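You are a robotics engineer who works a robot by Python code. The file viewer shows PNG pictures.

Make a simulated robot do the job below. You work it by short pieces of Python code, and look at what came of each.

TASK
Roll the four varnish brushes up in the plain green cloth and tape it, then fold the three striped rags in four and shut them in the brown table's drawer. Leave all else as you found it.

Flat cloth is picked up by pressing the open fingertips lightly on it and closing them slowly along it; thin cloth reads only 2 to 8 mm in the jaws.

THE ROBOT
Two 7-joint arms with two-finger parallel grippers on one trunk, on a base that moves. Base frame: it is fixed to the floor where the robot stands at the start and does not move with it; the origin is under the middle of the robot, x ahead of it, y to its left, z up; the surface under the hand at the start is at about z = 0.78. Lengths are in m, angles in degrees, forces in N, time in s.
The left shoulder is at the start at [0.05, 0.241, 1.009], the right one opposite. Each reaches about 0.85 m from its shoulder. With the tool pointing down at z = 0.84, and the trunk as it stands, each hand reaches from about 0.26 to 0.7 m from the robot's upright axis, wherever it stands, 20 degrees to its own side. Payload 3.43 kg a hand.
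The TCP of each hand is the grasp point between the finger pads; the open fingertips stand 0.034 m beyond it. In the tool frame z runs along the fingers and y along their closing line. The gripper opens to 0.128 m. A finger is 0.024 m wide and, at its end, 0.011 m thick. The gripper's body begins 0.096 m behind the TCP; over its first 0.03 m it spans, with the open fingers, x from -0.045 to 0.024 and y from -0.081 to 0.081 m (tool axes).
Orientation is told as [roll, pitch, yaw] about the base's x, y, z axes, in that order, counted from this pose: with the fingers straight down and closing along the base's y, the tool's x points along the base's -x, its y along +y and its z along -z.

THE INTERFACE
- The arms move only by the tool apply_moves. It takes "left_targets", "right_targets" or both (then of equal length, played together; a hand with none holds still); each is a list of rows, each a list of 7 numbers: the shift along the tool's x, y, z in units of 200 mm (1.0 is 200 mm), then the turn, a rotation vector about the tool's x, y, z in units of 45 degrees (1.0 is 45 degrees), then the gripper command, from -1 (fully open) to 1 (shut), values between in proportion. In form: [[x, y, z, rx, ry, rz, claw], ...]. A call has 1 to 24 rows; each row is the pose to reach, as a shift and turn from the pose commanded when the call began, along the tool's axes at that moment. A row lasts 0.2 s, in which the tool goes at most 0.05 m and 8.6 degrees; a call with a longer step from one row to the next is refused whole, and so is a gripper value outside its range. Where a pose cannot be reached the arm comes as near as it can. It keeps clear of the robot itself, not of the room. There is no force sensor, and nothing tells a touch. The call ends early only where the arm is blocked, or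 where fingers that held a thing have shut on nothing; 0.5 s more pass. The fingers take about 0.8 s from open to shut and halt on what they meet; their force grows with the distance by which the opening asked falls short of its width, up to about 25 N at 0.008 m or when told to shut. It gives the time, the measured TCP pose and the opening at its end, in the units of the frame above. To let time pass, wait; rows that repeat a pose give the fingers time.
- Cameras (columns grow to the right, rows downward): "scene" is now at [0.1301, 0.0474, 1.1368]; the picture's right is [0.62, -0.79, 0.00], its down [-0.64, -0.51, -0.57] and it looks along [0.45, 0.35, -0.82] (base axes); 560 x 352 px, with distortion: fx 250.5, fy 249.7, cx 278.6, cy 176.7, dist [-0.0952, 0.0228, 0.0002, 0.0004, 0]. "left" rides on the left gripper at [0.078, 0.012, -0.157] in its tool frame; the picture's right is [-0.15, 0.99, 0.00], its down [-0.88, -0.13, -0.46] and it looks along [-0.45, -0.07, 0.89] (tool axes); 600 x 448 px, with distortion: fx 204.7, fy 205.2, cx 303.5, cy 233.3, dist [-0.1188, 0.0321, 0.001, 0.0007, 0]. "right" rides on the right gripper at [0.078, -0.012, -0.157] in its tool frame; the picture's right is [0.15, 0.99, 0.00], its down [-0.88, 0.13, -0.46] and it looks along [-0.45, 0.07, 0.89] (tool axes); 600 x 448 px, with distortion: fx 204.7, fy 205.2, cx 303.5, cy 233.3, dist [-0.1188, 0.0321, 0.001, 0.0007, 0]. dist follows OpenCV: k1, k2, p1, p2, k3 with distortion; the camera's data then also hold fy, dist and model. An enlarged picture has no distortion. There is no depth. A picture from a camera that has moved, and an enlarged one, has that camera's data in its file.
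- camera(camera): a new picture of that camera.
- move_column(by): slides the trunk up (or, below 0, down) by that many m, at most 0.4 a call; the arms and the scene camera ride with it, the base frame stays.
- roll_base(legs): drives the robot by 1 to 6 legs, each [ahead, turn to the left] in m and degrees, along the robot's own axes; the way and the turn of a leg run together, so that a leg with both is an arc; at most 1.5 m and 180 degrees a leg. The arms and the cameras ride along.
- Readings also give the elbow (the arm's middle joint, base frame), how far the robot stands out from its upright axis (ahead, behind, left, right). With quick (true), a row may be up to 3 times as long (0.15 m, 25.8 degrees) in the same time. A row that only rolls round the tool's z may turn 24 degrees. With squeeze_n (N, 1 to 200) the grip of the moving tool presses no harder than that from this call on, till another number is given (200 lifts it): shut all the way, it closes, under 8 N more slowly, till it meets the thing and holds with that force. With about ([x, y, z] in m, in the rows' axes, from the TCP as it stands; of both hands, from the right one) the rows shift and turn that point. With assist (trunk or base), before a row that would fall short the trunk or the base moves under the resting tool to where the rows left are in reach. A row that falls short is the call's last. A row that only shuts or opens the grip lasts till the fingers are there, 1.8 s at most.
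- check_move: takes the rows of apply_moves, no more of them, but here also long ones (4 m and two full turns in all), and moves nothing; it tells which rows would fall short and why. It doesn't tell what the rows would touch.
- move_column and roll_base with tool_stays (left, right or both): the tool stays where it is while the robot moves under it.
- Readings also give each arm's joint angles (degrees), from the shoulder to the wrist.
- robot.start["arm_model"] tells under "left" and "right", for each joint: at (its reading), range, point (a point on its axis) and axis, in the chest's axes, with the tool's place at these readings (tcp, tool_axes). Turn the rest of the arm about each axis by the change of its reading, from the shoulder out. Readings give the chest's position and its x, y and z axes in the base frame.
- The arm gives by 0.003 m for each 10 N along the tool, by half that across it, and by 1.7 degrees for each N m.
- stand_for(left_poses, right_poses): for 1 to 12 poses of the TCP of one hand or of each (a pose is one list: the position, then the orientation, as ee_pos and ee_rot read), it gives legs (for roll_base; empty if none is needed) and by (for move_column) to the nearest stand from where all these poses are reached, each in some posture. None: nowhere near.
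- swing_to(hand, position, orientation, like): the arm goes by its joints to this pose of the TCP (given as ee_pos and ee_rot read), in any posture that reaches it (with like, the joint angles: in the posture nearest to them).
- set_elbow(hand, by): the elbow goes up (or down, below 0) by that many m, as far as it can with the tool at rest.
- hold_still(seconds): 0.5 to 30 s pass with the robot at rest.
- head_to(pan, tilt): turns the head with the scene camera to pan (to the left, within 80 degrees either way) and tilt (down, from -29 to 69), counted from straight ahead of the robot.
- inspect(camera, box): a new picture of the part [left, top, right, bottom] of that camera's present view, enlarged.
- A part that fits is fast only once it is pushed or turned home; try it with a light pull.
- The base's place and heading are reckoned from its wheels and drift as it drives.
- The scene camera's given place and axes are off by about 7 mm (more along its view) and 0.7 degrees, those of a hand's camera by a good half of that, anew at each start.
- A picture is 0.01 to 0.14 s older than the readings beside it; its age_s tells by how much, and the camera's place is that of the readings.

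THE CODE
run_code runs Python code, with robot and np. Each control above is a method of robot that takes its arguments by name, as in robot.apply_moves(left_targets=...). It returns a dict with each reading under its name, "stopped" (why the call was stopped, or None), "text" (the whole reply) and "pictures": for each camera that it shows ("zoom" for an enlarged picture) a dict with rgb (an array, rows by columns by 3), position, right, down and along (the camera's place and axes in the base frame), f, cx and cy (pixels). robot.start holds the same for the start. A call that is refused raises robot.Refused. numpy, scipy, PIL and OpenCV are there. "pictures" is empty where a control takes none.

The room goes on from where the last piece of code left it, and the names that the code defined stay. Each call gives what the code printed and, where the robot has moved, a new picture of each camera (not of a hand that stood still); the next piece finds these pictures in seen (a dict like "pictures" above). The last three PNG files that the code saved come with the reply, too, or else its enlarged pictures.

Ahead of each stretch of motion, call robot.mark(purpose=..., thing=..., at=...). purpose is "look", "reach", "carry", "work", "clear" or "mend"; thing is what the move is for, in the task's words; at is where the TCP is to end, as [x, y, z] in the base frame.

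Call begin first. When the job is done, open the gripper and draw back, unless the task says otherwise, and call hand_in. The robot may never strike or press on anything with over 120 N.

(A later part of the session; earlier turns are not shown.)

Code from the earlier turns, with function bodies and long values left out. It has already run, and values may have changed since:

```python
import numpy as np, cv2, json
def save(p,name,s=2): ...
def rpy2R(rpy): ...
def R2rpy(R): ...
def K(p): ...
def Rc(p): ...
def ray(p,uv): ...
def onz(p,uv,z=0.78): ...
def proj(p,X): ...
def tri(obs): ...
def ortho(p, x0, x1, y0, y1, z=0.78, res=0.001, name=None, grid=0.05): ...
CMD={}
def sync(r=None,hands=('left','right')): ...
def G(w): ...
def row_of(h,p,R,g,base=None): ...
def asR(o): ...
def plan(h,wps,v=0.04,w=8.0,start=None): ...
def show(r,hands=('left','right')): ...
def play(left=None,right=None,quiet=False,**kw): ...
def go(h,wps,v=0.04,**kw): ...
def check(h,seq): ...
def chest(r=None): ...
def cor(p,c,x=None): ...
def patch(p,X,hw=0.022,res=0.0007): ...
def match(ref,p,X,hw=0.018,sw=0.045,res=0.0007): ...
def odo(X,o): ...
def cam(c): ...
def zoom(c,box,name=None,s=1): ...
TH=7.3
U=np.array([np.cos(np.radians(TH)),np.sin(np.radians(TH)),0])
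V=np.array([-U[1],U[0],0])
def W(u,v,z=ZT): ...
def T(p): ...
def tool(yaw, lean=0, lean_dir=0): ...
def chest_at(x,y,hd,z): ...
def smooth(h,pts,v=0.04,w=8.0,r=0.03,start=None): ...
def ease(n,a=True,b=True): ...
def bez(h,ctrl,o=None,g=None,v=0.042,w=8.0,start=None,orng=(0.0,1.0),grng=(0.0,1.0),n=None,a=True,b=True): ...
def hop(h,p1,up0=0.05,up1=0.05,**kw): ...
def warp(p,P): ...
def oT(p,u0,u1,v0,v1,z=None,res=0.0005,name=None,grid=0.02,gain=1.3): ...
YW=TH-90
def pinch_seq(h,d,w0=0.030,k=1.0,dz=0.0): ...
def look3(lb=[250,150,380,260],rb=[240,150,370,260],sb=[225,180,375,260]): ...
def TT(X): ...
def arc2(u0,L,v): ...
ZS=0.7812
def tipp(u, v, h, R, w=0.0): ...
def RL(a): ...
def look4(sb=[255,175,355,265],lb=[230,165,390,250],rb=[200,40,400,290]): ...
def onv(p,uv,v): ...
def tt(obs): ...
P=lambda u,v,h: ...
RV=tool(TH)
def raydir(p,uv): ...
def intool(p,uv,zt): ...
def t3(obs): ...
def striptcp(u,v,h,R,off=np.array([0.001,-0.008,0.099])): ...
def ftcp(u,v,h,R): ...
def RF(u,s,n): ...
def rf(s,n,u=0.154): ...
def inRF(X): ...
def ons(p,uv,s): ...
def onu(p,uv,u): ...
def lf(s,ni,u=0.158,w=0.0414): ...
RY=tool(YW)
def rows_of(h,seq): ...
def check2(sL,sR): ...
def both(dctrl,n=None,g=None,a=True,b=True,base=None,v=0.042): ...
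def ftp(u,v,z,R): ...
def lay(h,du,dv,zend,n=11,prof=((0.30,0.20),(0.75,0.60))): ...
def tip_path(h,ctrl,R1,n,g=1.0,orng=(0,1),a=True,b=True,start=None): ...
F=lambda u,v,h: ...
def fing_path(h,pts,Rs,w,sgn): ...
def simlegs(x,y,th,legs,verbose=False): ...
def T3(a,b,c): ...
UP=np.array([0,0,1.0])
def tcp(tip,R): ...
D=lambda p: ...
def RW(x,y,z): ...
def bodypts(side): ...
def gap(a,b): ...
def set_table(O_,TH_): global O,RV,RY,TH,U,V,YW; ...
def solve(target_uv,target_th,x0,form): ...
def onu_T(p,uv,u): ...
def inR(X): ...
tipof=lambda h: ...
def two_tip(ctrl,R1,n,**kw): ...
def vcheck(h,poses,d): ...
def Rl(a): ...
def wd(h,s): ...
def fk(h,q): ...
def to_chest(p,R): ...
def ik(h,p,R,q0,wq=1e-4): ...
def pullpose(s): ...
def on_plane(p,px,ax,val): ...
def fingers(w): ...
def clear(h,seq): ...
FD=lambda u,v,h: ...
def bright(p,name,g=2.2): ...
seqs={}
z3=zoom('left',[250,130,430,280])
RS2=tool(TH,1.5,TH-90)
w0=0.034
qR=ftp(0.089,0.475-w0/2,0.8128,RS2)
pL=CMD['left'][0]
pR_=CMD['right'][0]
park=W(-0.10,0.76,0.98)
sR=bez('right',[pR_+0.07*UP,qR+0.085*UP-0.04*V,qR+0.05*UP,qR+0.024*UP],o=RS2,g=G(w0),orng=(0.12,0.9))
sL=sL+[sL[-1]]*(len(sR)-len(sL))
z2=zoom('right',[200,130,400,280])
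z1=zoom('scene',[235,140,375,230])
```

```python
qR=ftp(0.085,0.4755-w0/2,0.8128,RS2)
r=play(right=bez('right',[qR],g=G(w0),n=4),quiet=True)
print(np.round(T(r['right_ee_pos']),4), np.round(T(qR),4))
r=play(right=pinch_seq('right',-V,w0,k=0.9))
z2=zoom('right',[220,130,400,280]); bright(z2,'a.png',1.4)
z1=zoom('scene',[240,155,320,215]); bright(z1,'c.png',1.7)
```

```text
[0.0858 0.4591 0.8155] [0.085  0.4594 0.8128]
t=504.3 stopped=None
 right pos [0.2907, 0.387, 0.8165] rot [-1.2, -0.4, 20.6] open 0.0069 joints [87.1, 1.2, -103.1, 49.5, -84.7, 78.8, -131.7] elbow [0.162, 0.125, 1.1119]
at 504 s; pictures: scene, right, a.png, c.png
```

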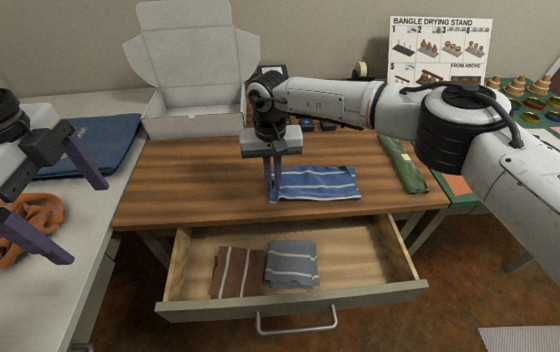

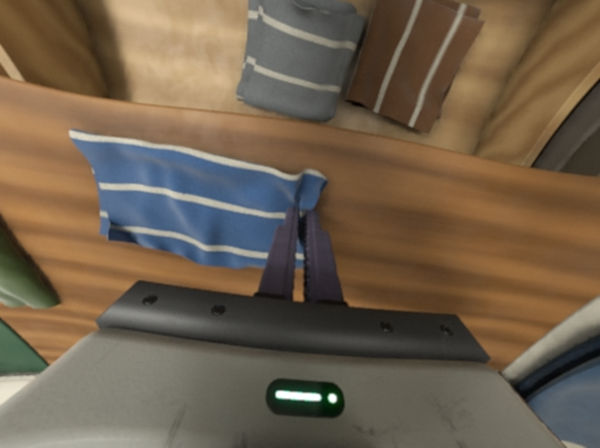

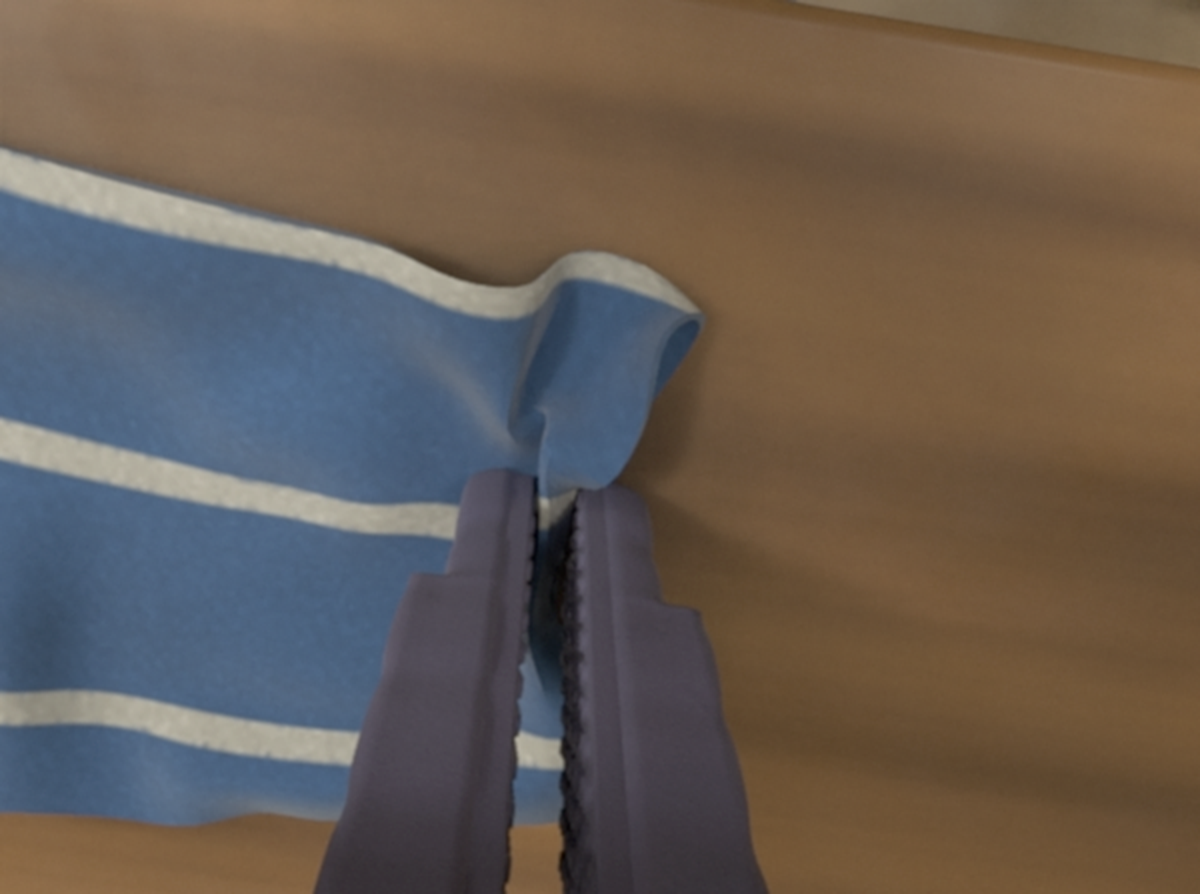

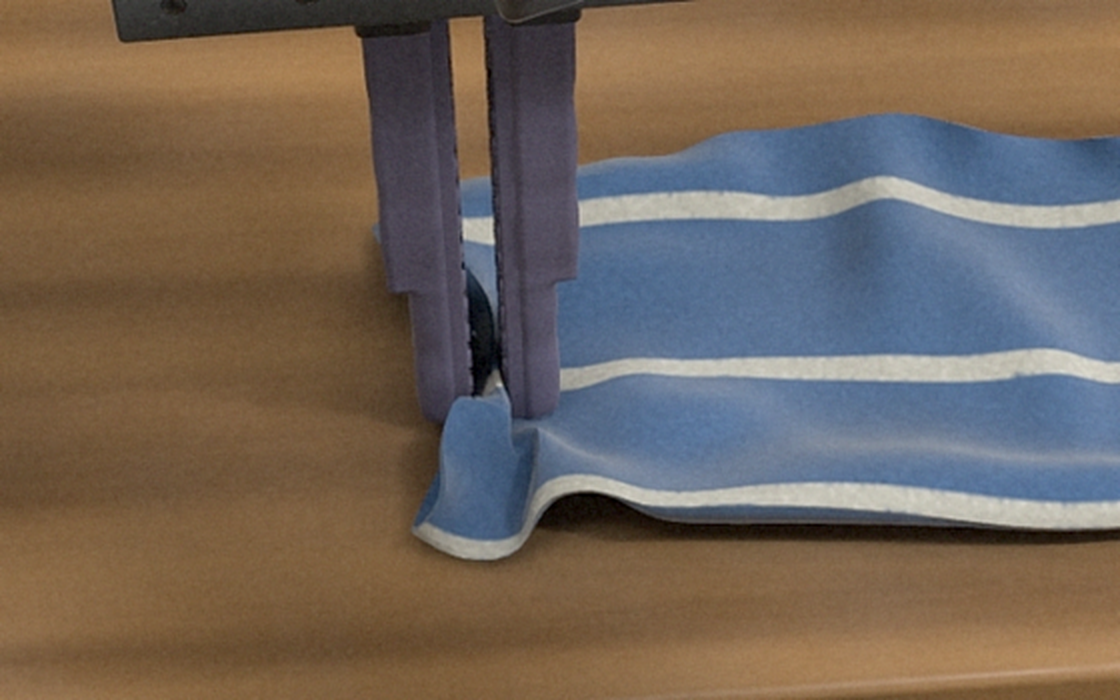

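```python
s1=tip_path('right',[F(0.085,0.443,0.025),F(0.085,0.432,0.05)],RV,4,b=False)
robot.mark(purpose='mend',thing='blue striped rag (second fold again)',at=[float(x) for x in tcp(F(0.085,0.26,0.015),RV)])
r=play(right=s1)
z2=zoom('right',[220,130,400,280]); bright(z2,'a.png',1.4)
z1=zoom('scene',[245,150,325,210]); bright(z1,'c.png',1.7)
```

```text
t=506.1 stopped=None
 right pos [0.2953, 0.3723, 0.8652] rot [0.1, 0.0, 20.5] open 0.0025 joints [91.8, 6.1, -100.6, 55.5, -82.5, 82.4, -131.1] elbow [0.172, 0.1, 1.138]
at 506 s; pictures: scene, right, a.png, c.png
```

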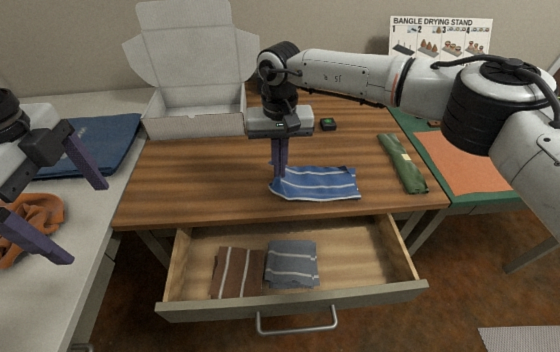

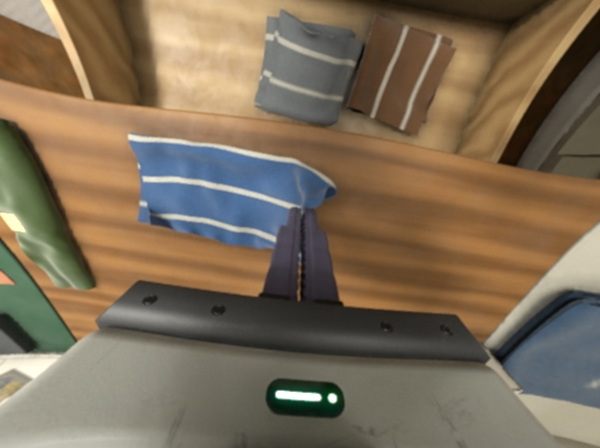

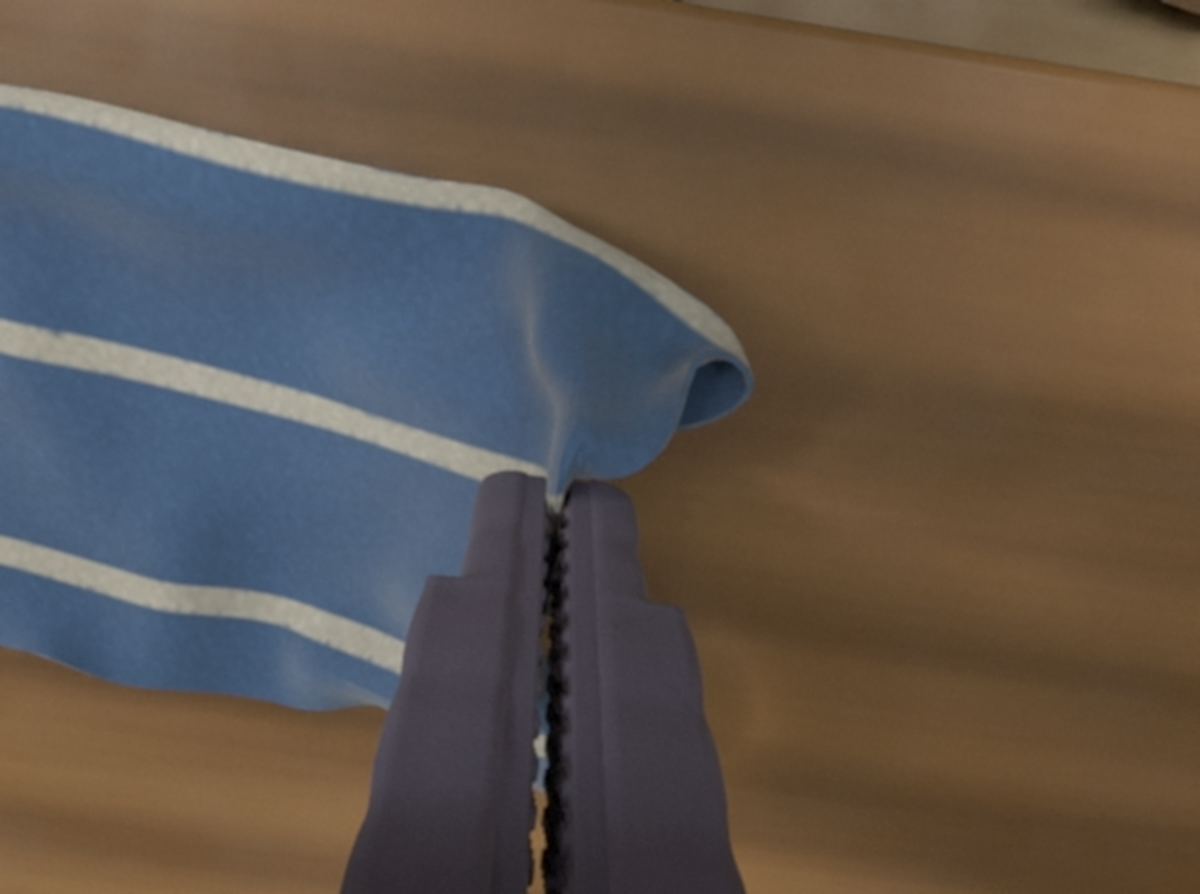

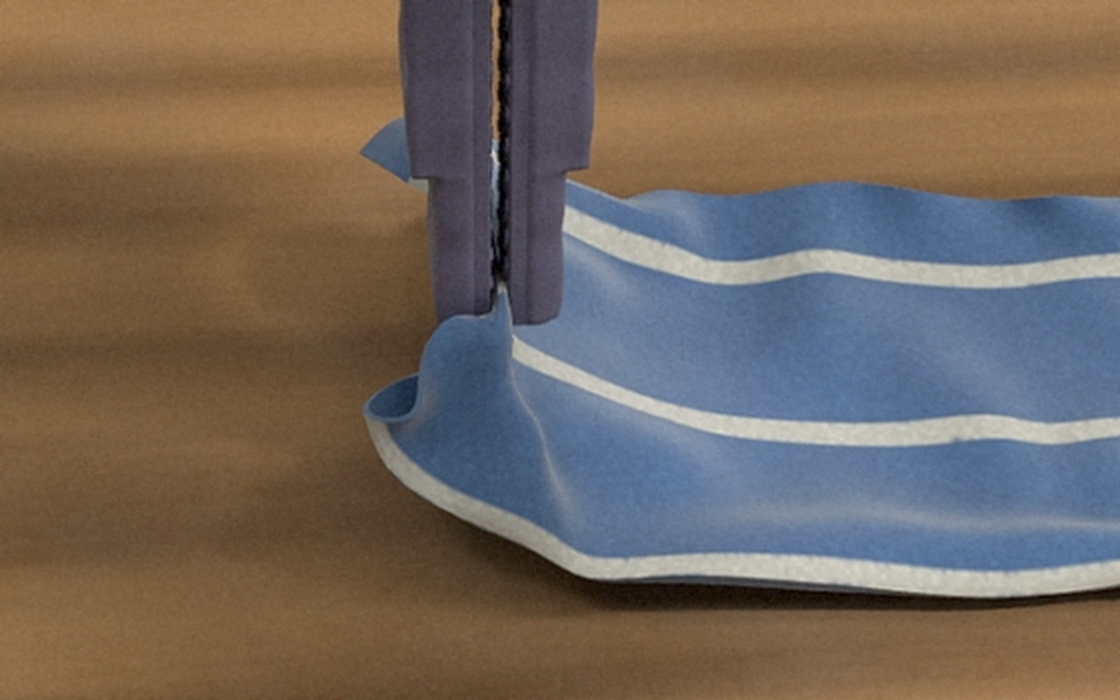

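```python
for pt in (F(0.085,0.455,0),F(0.085,0.44,0.02),F(0.085,0.432,0.05)):
    print(np.round(proj(z1,pt)*2),np.round(proj(z2,pt)*2))
print('corner',np.round(T(t3([(z1,(365/2,405/2)),(z2,(752/2,385/2))]))-[0,0,ZS],4))
z4=zoom('scene',[262,160,298,200]); bright(z4,'a.png',1.9)
z5=zoom('right',[295,170,345,225]); bright(z5,'b.png',1.6)
cl=cam('left'); print(proj(cl,F(0.085,0.45,0.03)))
```

```text
[[386. 447.]] [[661. 457.]]
[[453. 383.]] [[595. 480.]]
[[489. 286.]] [[554. 533.]]
corner [0.054  0.4602 0.0503]
[[401.4687 304.5733]]
at 506 s; pictures: a.png, b.png
```

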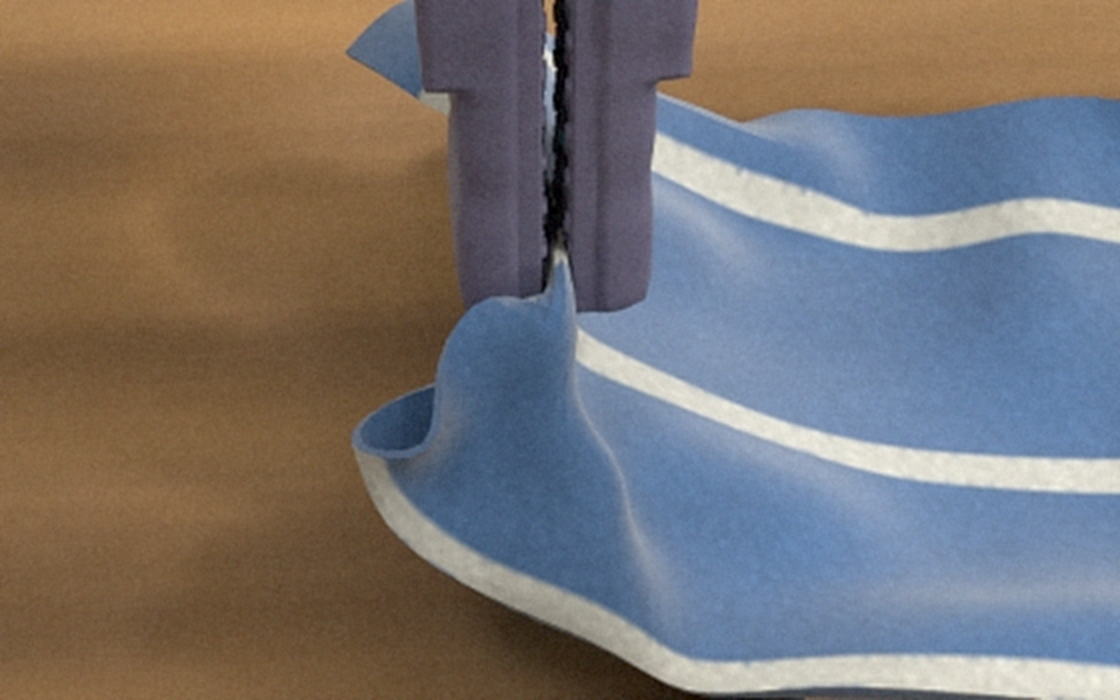

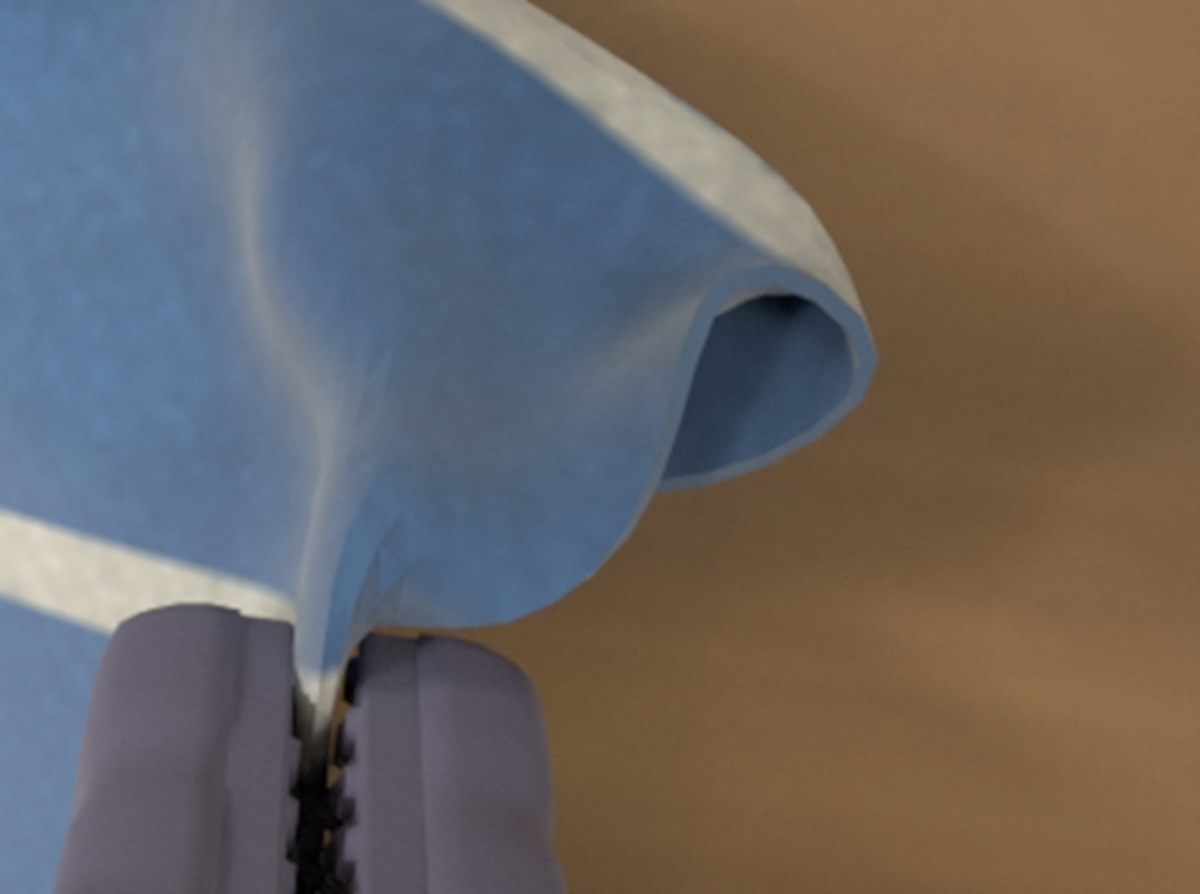

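```python
Rk=tool(YW,20,TH-90)
seq=bez('left',[CMD['left'][0]-0.05*V-0.03*UP],o=Rk,n=4)
print(clear('left',seq),vcheck('left',seq,0),[int(1e3*gap(a,tuple(CMD['right']))) for a in seq])
robot.mark(purpose='look',thing='blue striped rag (underside of the raised end)',at=[float(x) for x in seq[-1][0]])
r=play(left=seq)
cl=cam('left'); c_=proj(cl,F(0.095,0.43,0.03)).ravel(); print(c_)
z3=zoom('left',[c_[0]-45,c_[1]-35,c_[0]+45,c_[1]+35]); bright(z3,'a.png',2.0)
```

```text
{} every row is in reach [211, 206, 201, 198]
t=507.5 stopped=None
 left pos [0.0248, 0.569, 0.9504] rot [0.0, -20.1, -69.9] open 0.1281 joints [94.5, 70.2, -87.3, 117.9, 108.2, -80.5, -43.1] elbow [-0.278, 0.765, 1.1419]
[399.7318 256.7809]
at 508 s; pictures: scene, left, a.png
```

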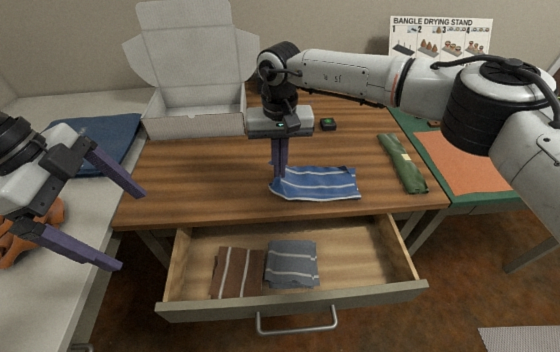

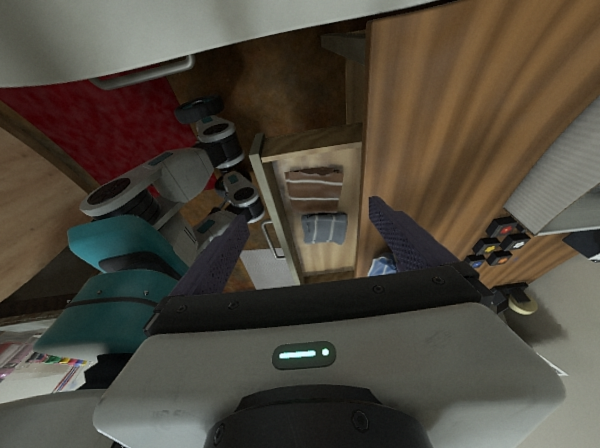

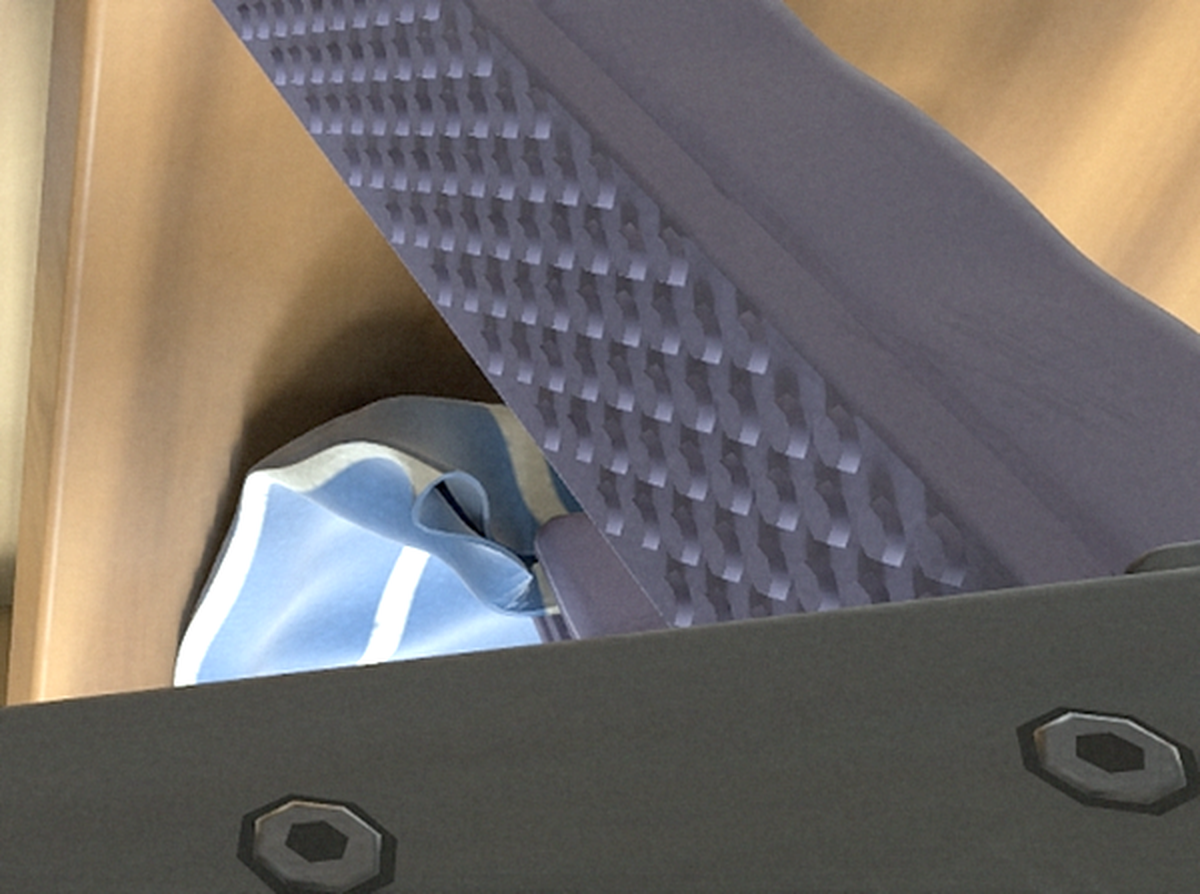

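```python
p_,R_,_=CMD['left']
r=play(left=[(p_,R_,G(0.04))])
z3=zoom('left',[c_[0]-40,c_[1]-35,c_[0]+40,c_[1]+25]); bright(z3,'a.png',2.2)
```

```text
t=509.1 stopped=None
 left pos [0.0246, 0.5692, 0.9503] rot [0.0, -20.1, -69.9] open 0.0398 joints [94.5, 70.2, -87.3, 117.9, 108.2, -80.5, -43.1] elbow [-0.278, 0.765, 1.1419]
at 509 s; pictures: scene, left, a.png
```

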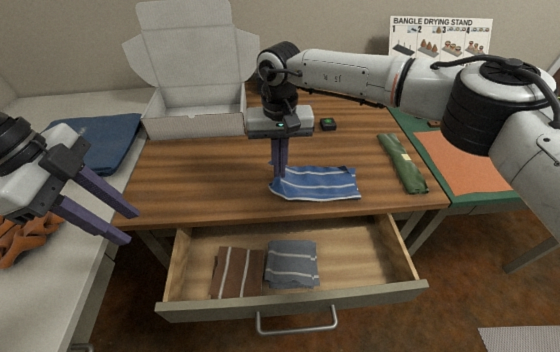

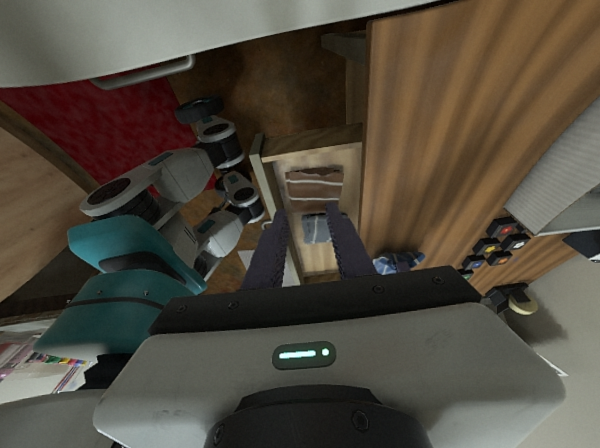

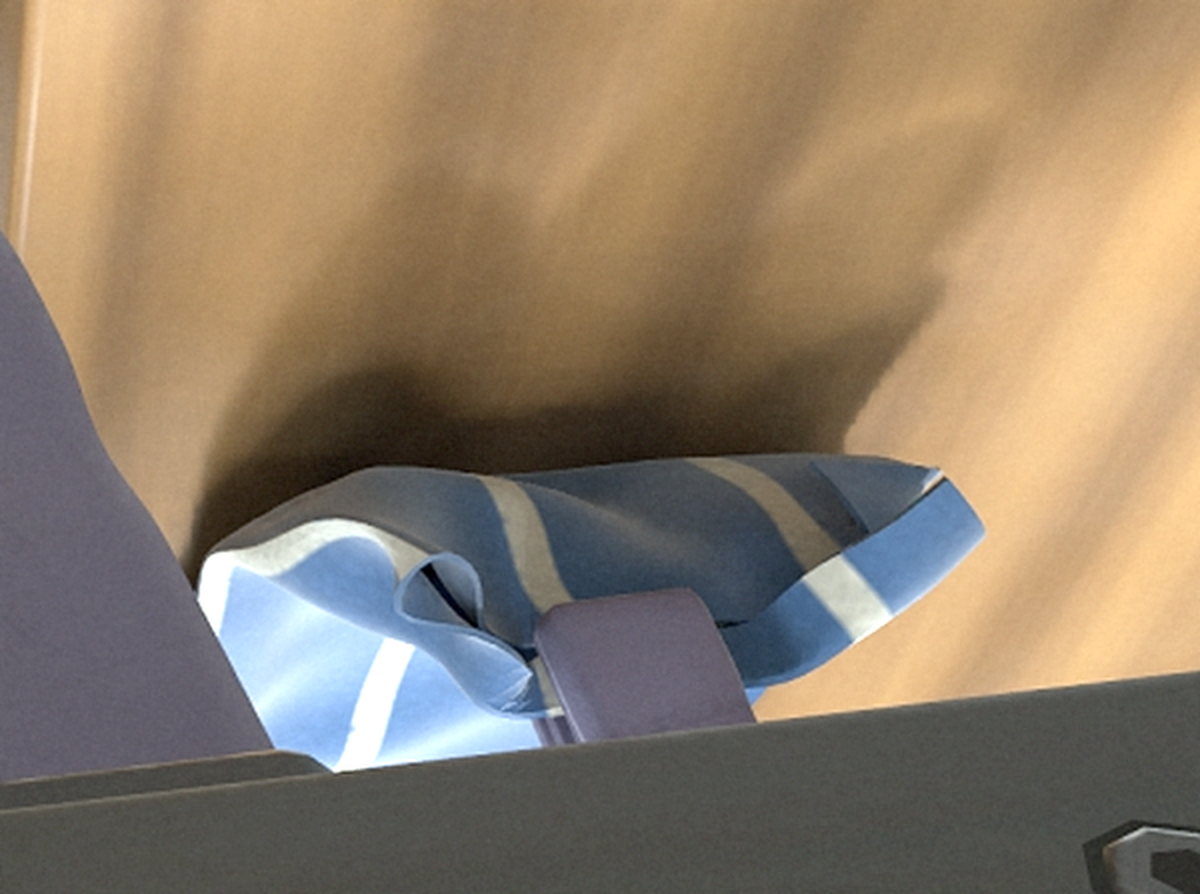

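```python
RE3=tool(TH,42,TH+90)
s2=tip_path('right',[F(0.085,0.42,0.085),F(0.085,0.394,0.10)],RV,4,a=True,b=False)
s3=tip_path('right',[F(0.085,0.33,0.105),F(0.083,0.258,0.08),F(0.083,0.253,0.016)],RE3,12,start=list(s2[-1]),a=False)
print(vcheck('right',s2+s3,0))
robot.mark(purpose='mend',thing='blue striped rag (second fold again)',at=[float(x) for x in s3[-1][0]])
r=play(right=s2+s3)
z2=zoom('right',[200,100,400,290]); bright(z2,'a.png',1.4)
oT(z2,0.0,0.20,0.19,0.40,z=ZS+0.005,name='b.png',res=0.0003)
z1=zoom('scene',[290,145,380,215]); bright(z1,'c.png',1.7)
```

```text
every row is in reach
t=513.4 stopped=None
 right pos [0.3615, 0.1815, 0.8217] rot [41.8, -0.1, 19.9] open 0.0025 joints [50.3, 33.7, -30.7, 57.2, -93.7, 92.2, -172.7] elbow [0.135, -0.075, 0.977]
at 513 s; pictures: scene, right, a.png, b.png, c.png
```

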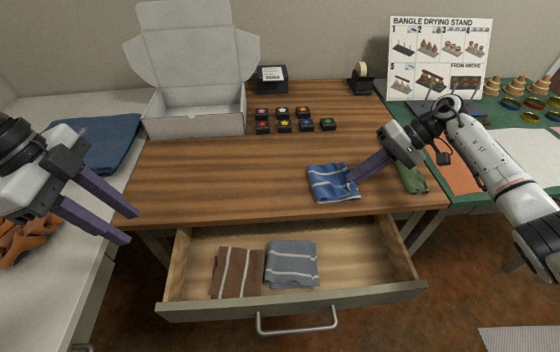

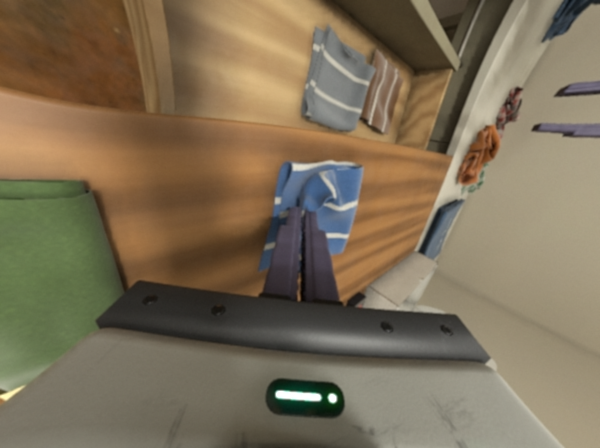

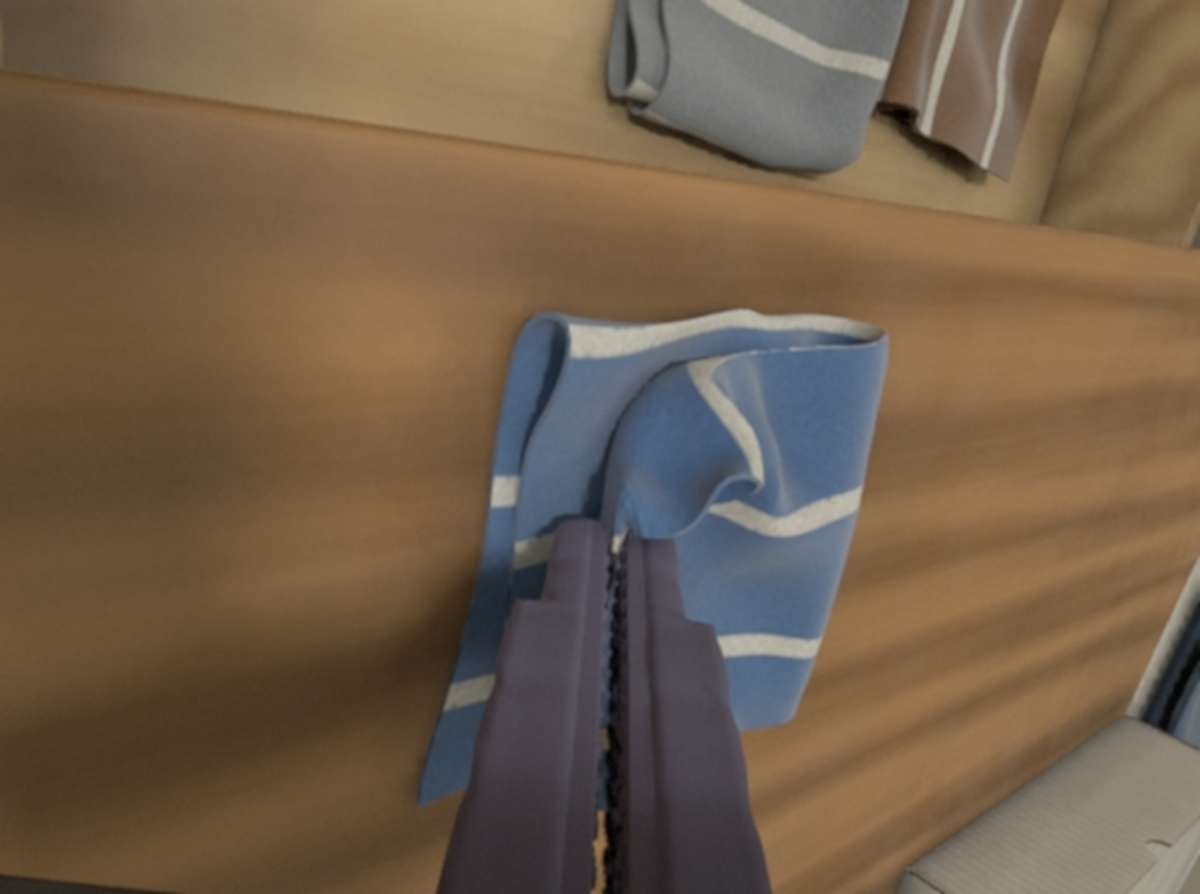

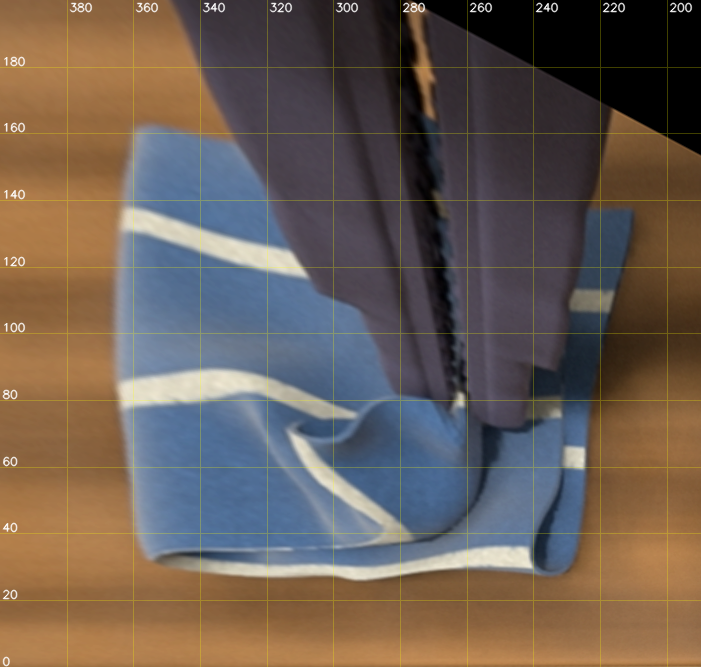

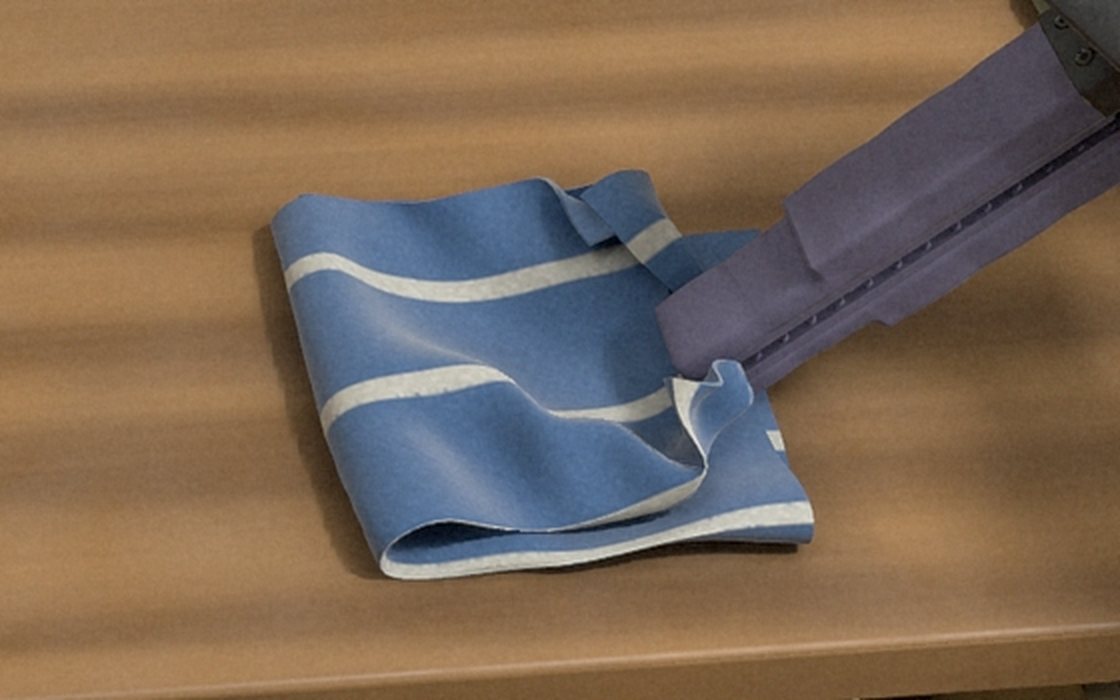

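```python
p_=CMD['right'][0]
seq=[(p_+RE3[:,1]*(w-0.003)/2,RE3,G(w)) for w in (0.018,0.032,0.044,0.044)]
r=play(right=seq)
z2=zoom('right',[200,100,400,290]); bright(z2,'a.png',1.4)
z1=zoom('scene',[290,145,380,215]); bright(z1,'c.png',1.7)
```

```text
t=514.4 stopped=None
 right pos [0.358, 0.1968, 0.8354] rot [42.0, -0.1, 20.4] open 0.0439 joints [51.5, 33.0, -31.4, 58.8, -93.4, 92.6, -170.2] elbow [0.138, -0.069, 0.98]
at 514 s; pictures: scene, right, a.png, c.png
```

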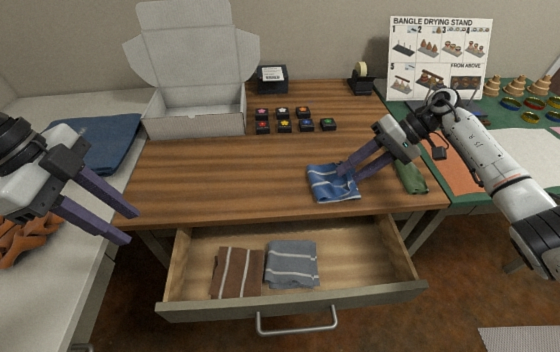

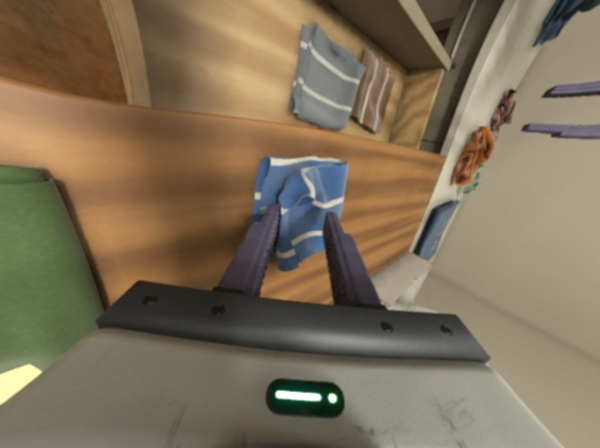

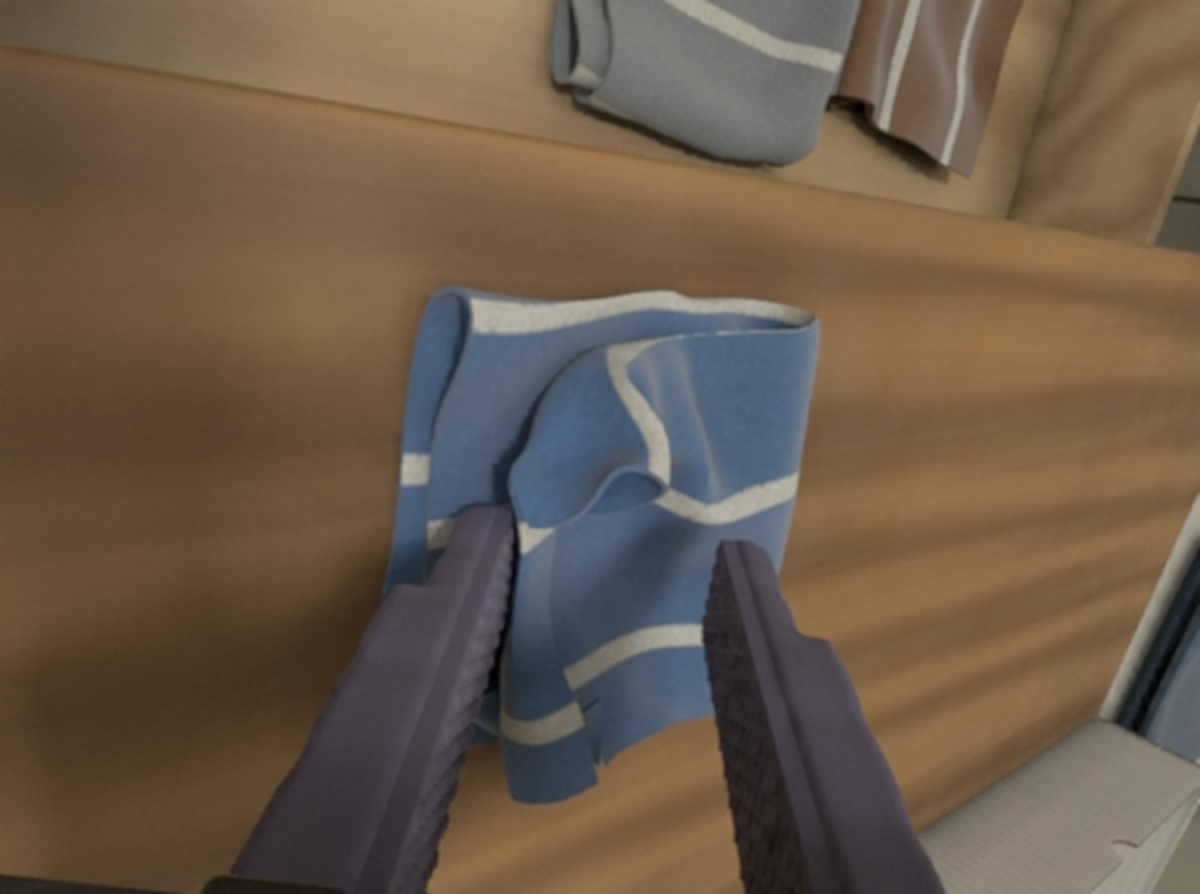

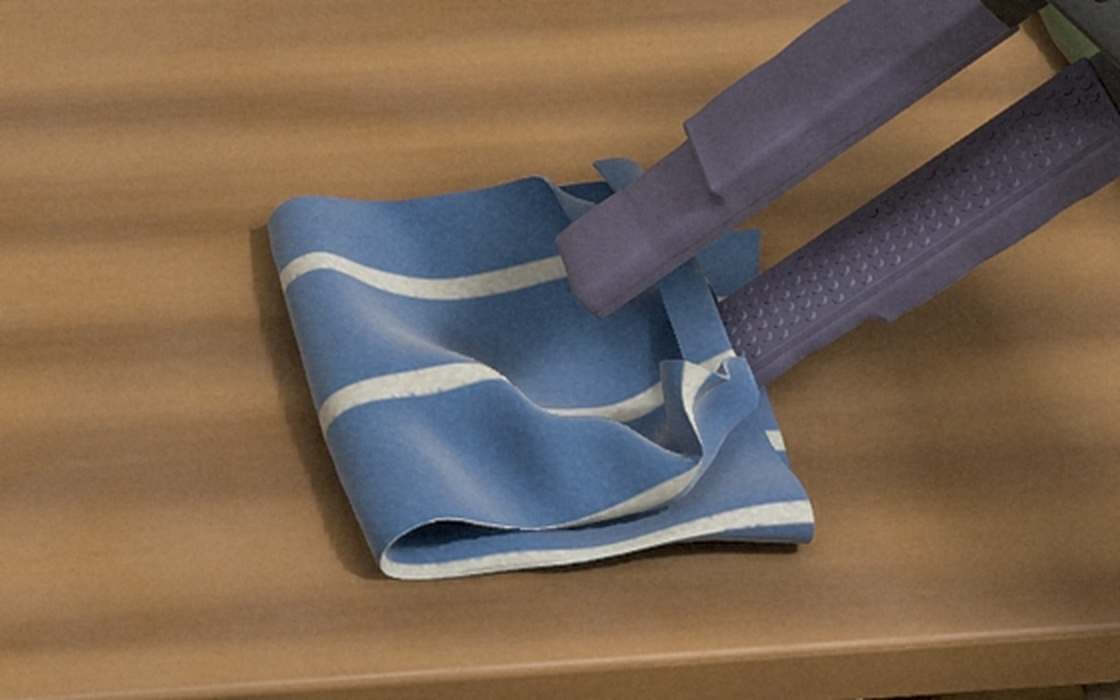

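```python
print('corner',np.round(T(t3([(z1,(664/2,362/2)),(z2,(668/2,488/2))]))-[0,0,ZS],4))
print('base',np.round(T(t3([(z1,(703/2,470/2)),(z2,(615/2,350/2))]))-[0,0,ZS],4))
print('hem stripe edge',np.round(T(t3([(z1,(684/2,362/2)),(z2,(554/2,528/2))]))-[0,0,ZS],4))
print('hem far corner',np.round(T(t3([(z1,(594/2,162/2)),(z2,(597/2,785/2))]))-[0,0,ZS],4))
print('bottom near right',np.round(T(t3([(z1,(810/2,510/2)),(z2,(470/2,312/2))]))-[0,0,ZS],4))
p_,R_,_=CMD['right']; print(np.round(T(p_+R_@np.array([0,0.022,0.034]))-[0,0,ZS],4))
```

```text
corner [0.0595 0.2692 0.0398]
base [0.0353 0.2629 0.0254]
hem stripe edge [0.0742 0.256  0.0212]
hem far corner [0.137  0.2665 0.0356]
bottom near right [0.0302 0.2352 0.014 ]
[0.083  0.2846 0.0444]
at 514 s; pictures: none, as the robot has not moved
```

```python
leans=[36,28,20,12,4,0,0,0,0,0,0,0]
ws=[0.048,0.053,0.056]+[0.056]*9
pts=[(0.082,0.286,0.044),(0.077,0.288,0.042),(0.069,0.290,0.038),(0.062,0.289,0.034),(0.058,0.284,0.030),(0.057,0.275,0.026),(0.057,0.265,0.022),(0.058,0.255,0.018),(0.059,0.246,0.015),(0.060,0.238,0.013),(0.060,0.232,0.012),(0.060,0.229,0.012)]
seq=[fing_path('right',[F(*p)],[tool(TH,l,TH+90)],w,1)[0] for p,l,w in zip(pts,leans,ws)]
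print(vcheck('right',seq,0),clear('right',seq))
robot.mark(purpose='work',thing='blue striped rag (smooth the end)',at=[float(x) for x in seq[-1][0]])
r=play(right=seq)
z2=zoom('right',[270,130,470,310]); bright(z2,'a.png',1.4)
z1=zoom('scene',[290,145,380,215]); bright(z1,'c.png',1.7)
```

```text
every row is in reach {'slab': 9, 'wr': 44}
t=517.1 stopped=None
 right pos [0.3518, 0.1471, 0.8264] rot [-0.1, 0.0, 20.5] open 0.0559 joints [61.5, 36.7, -55.5, 77.5, -116.0, 100.1, -148.3] elbow [0.155, -0.076, 1.019]
at 517 s; pictures: scene, right, a.png, c.png
```

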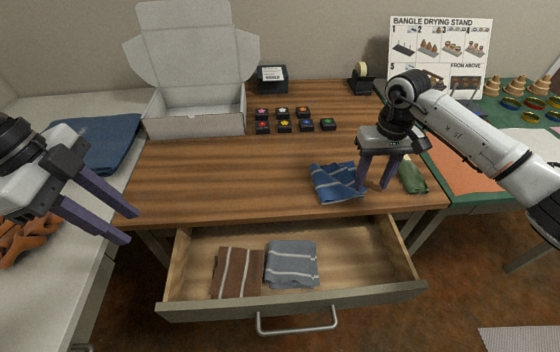

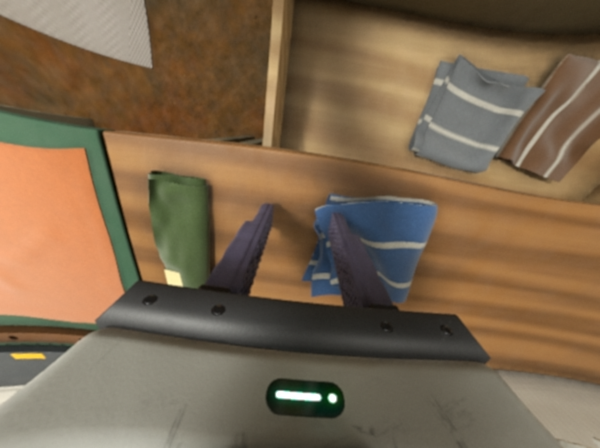

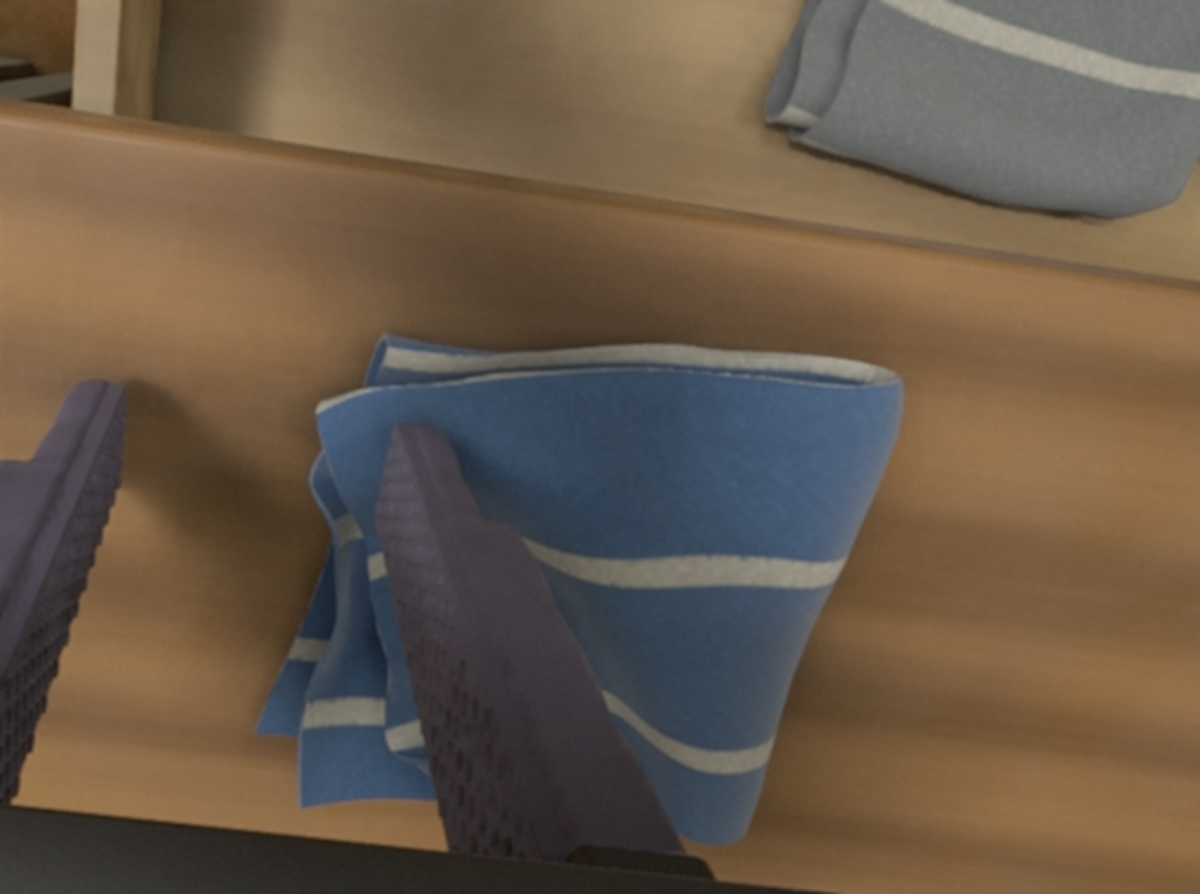

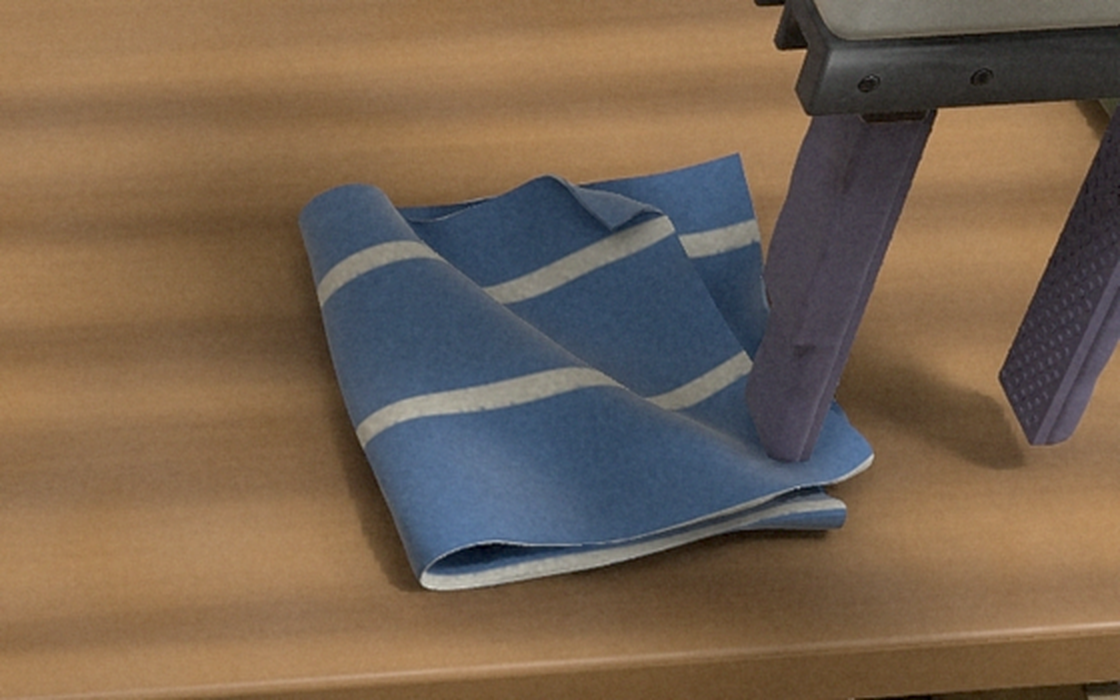

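```python
oT(z1,0.0,0.20,0.18,0.38,z=ZS+0.012,name='a.png',res=0.00025,gain=1.7)
oT(z2,0.0,0.20,0.18,0.38,z=ZS+0.012,name='b.png',res=0.00025,gain=1.3)
def P3(a,b): return np.round(T(t3([(z1,(a[0]/2,a[1]/2)),(z2,(b[0]/2,b[1]/2))]))-[0,0,ZS],4)
print('L4 stripe end',P3((672,226),(387,738)),'L3 corner',P3((738,153),(302,807)),'L3 stripe',P3((757,231),(305,714)),'near corner',P3((873,460),(318,410)))
print('L4 mid stripe ridge',P3((570,376),(640,573)))
```

```text
L4 stripe end [0.1295 0.2434 0.0165] L3 corner [0.143  0.2237 0.0297] L3 stripe [0.1239 0.2216 0.0181] near corner [0.049  0.2121 0.009 ]
L4 mid stripe ridge [0.0715 0.2872 0.0229]
at 517 s; pictures: a.png, b.png
```

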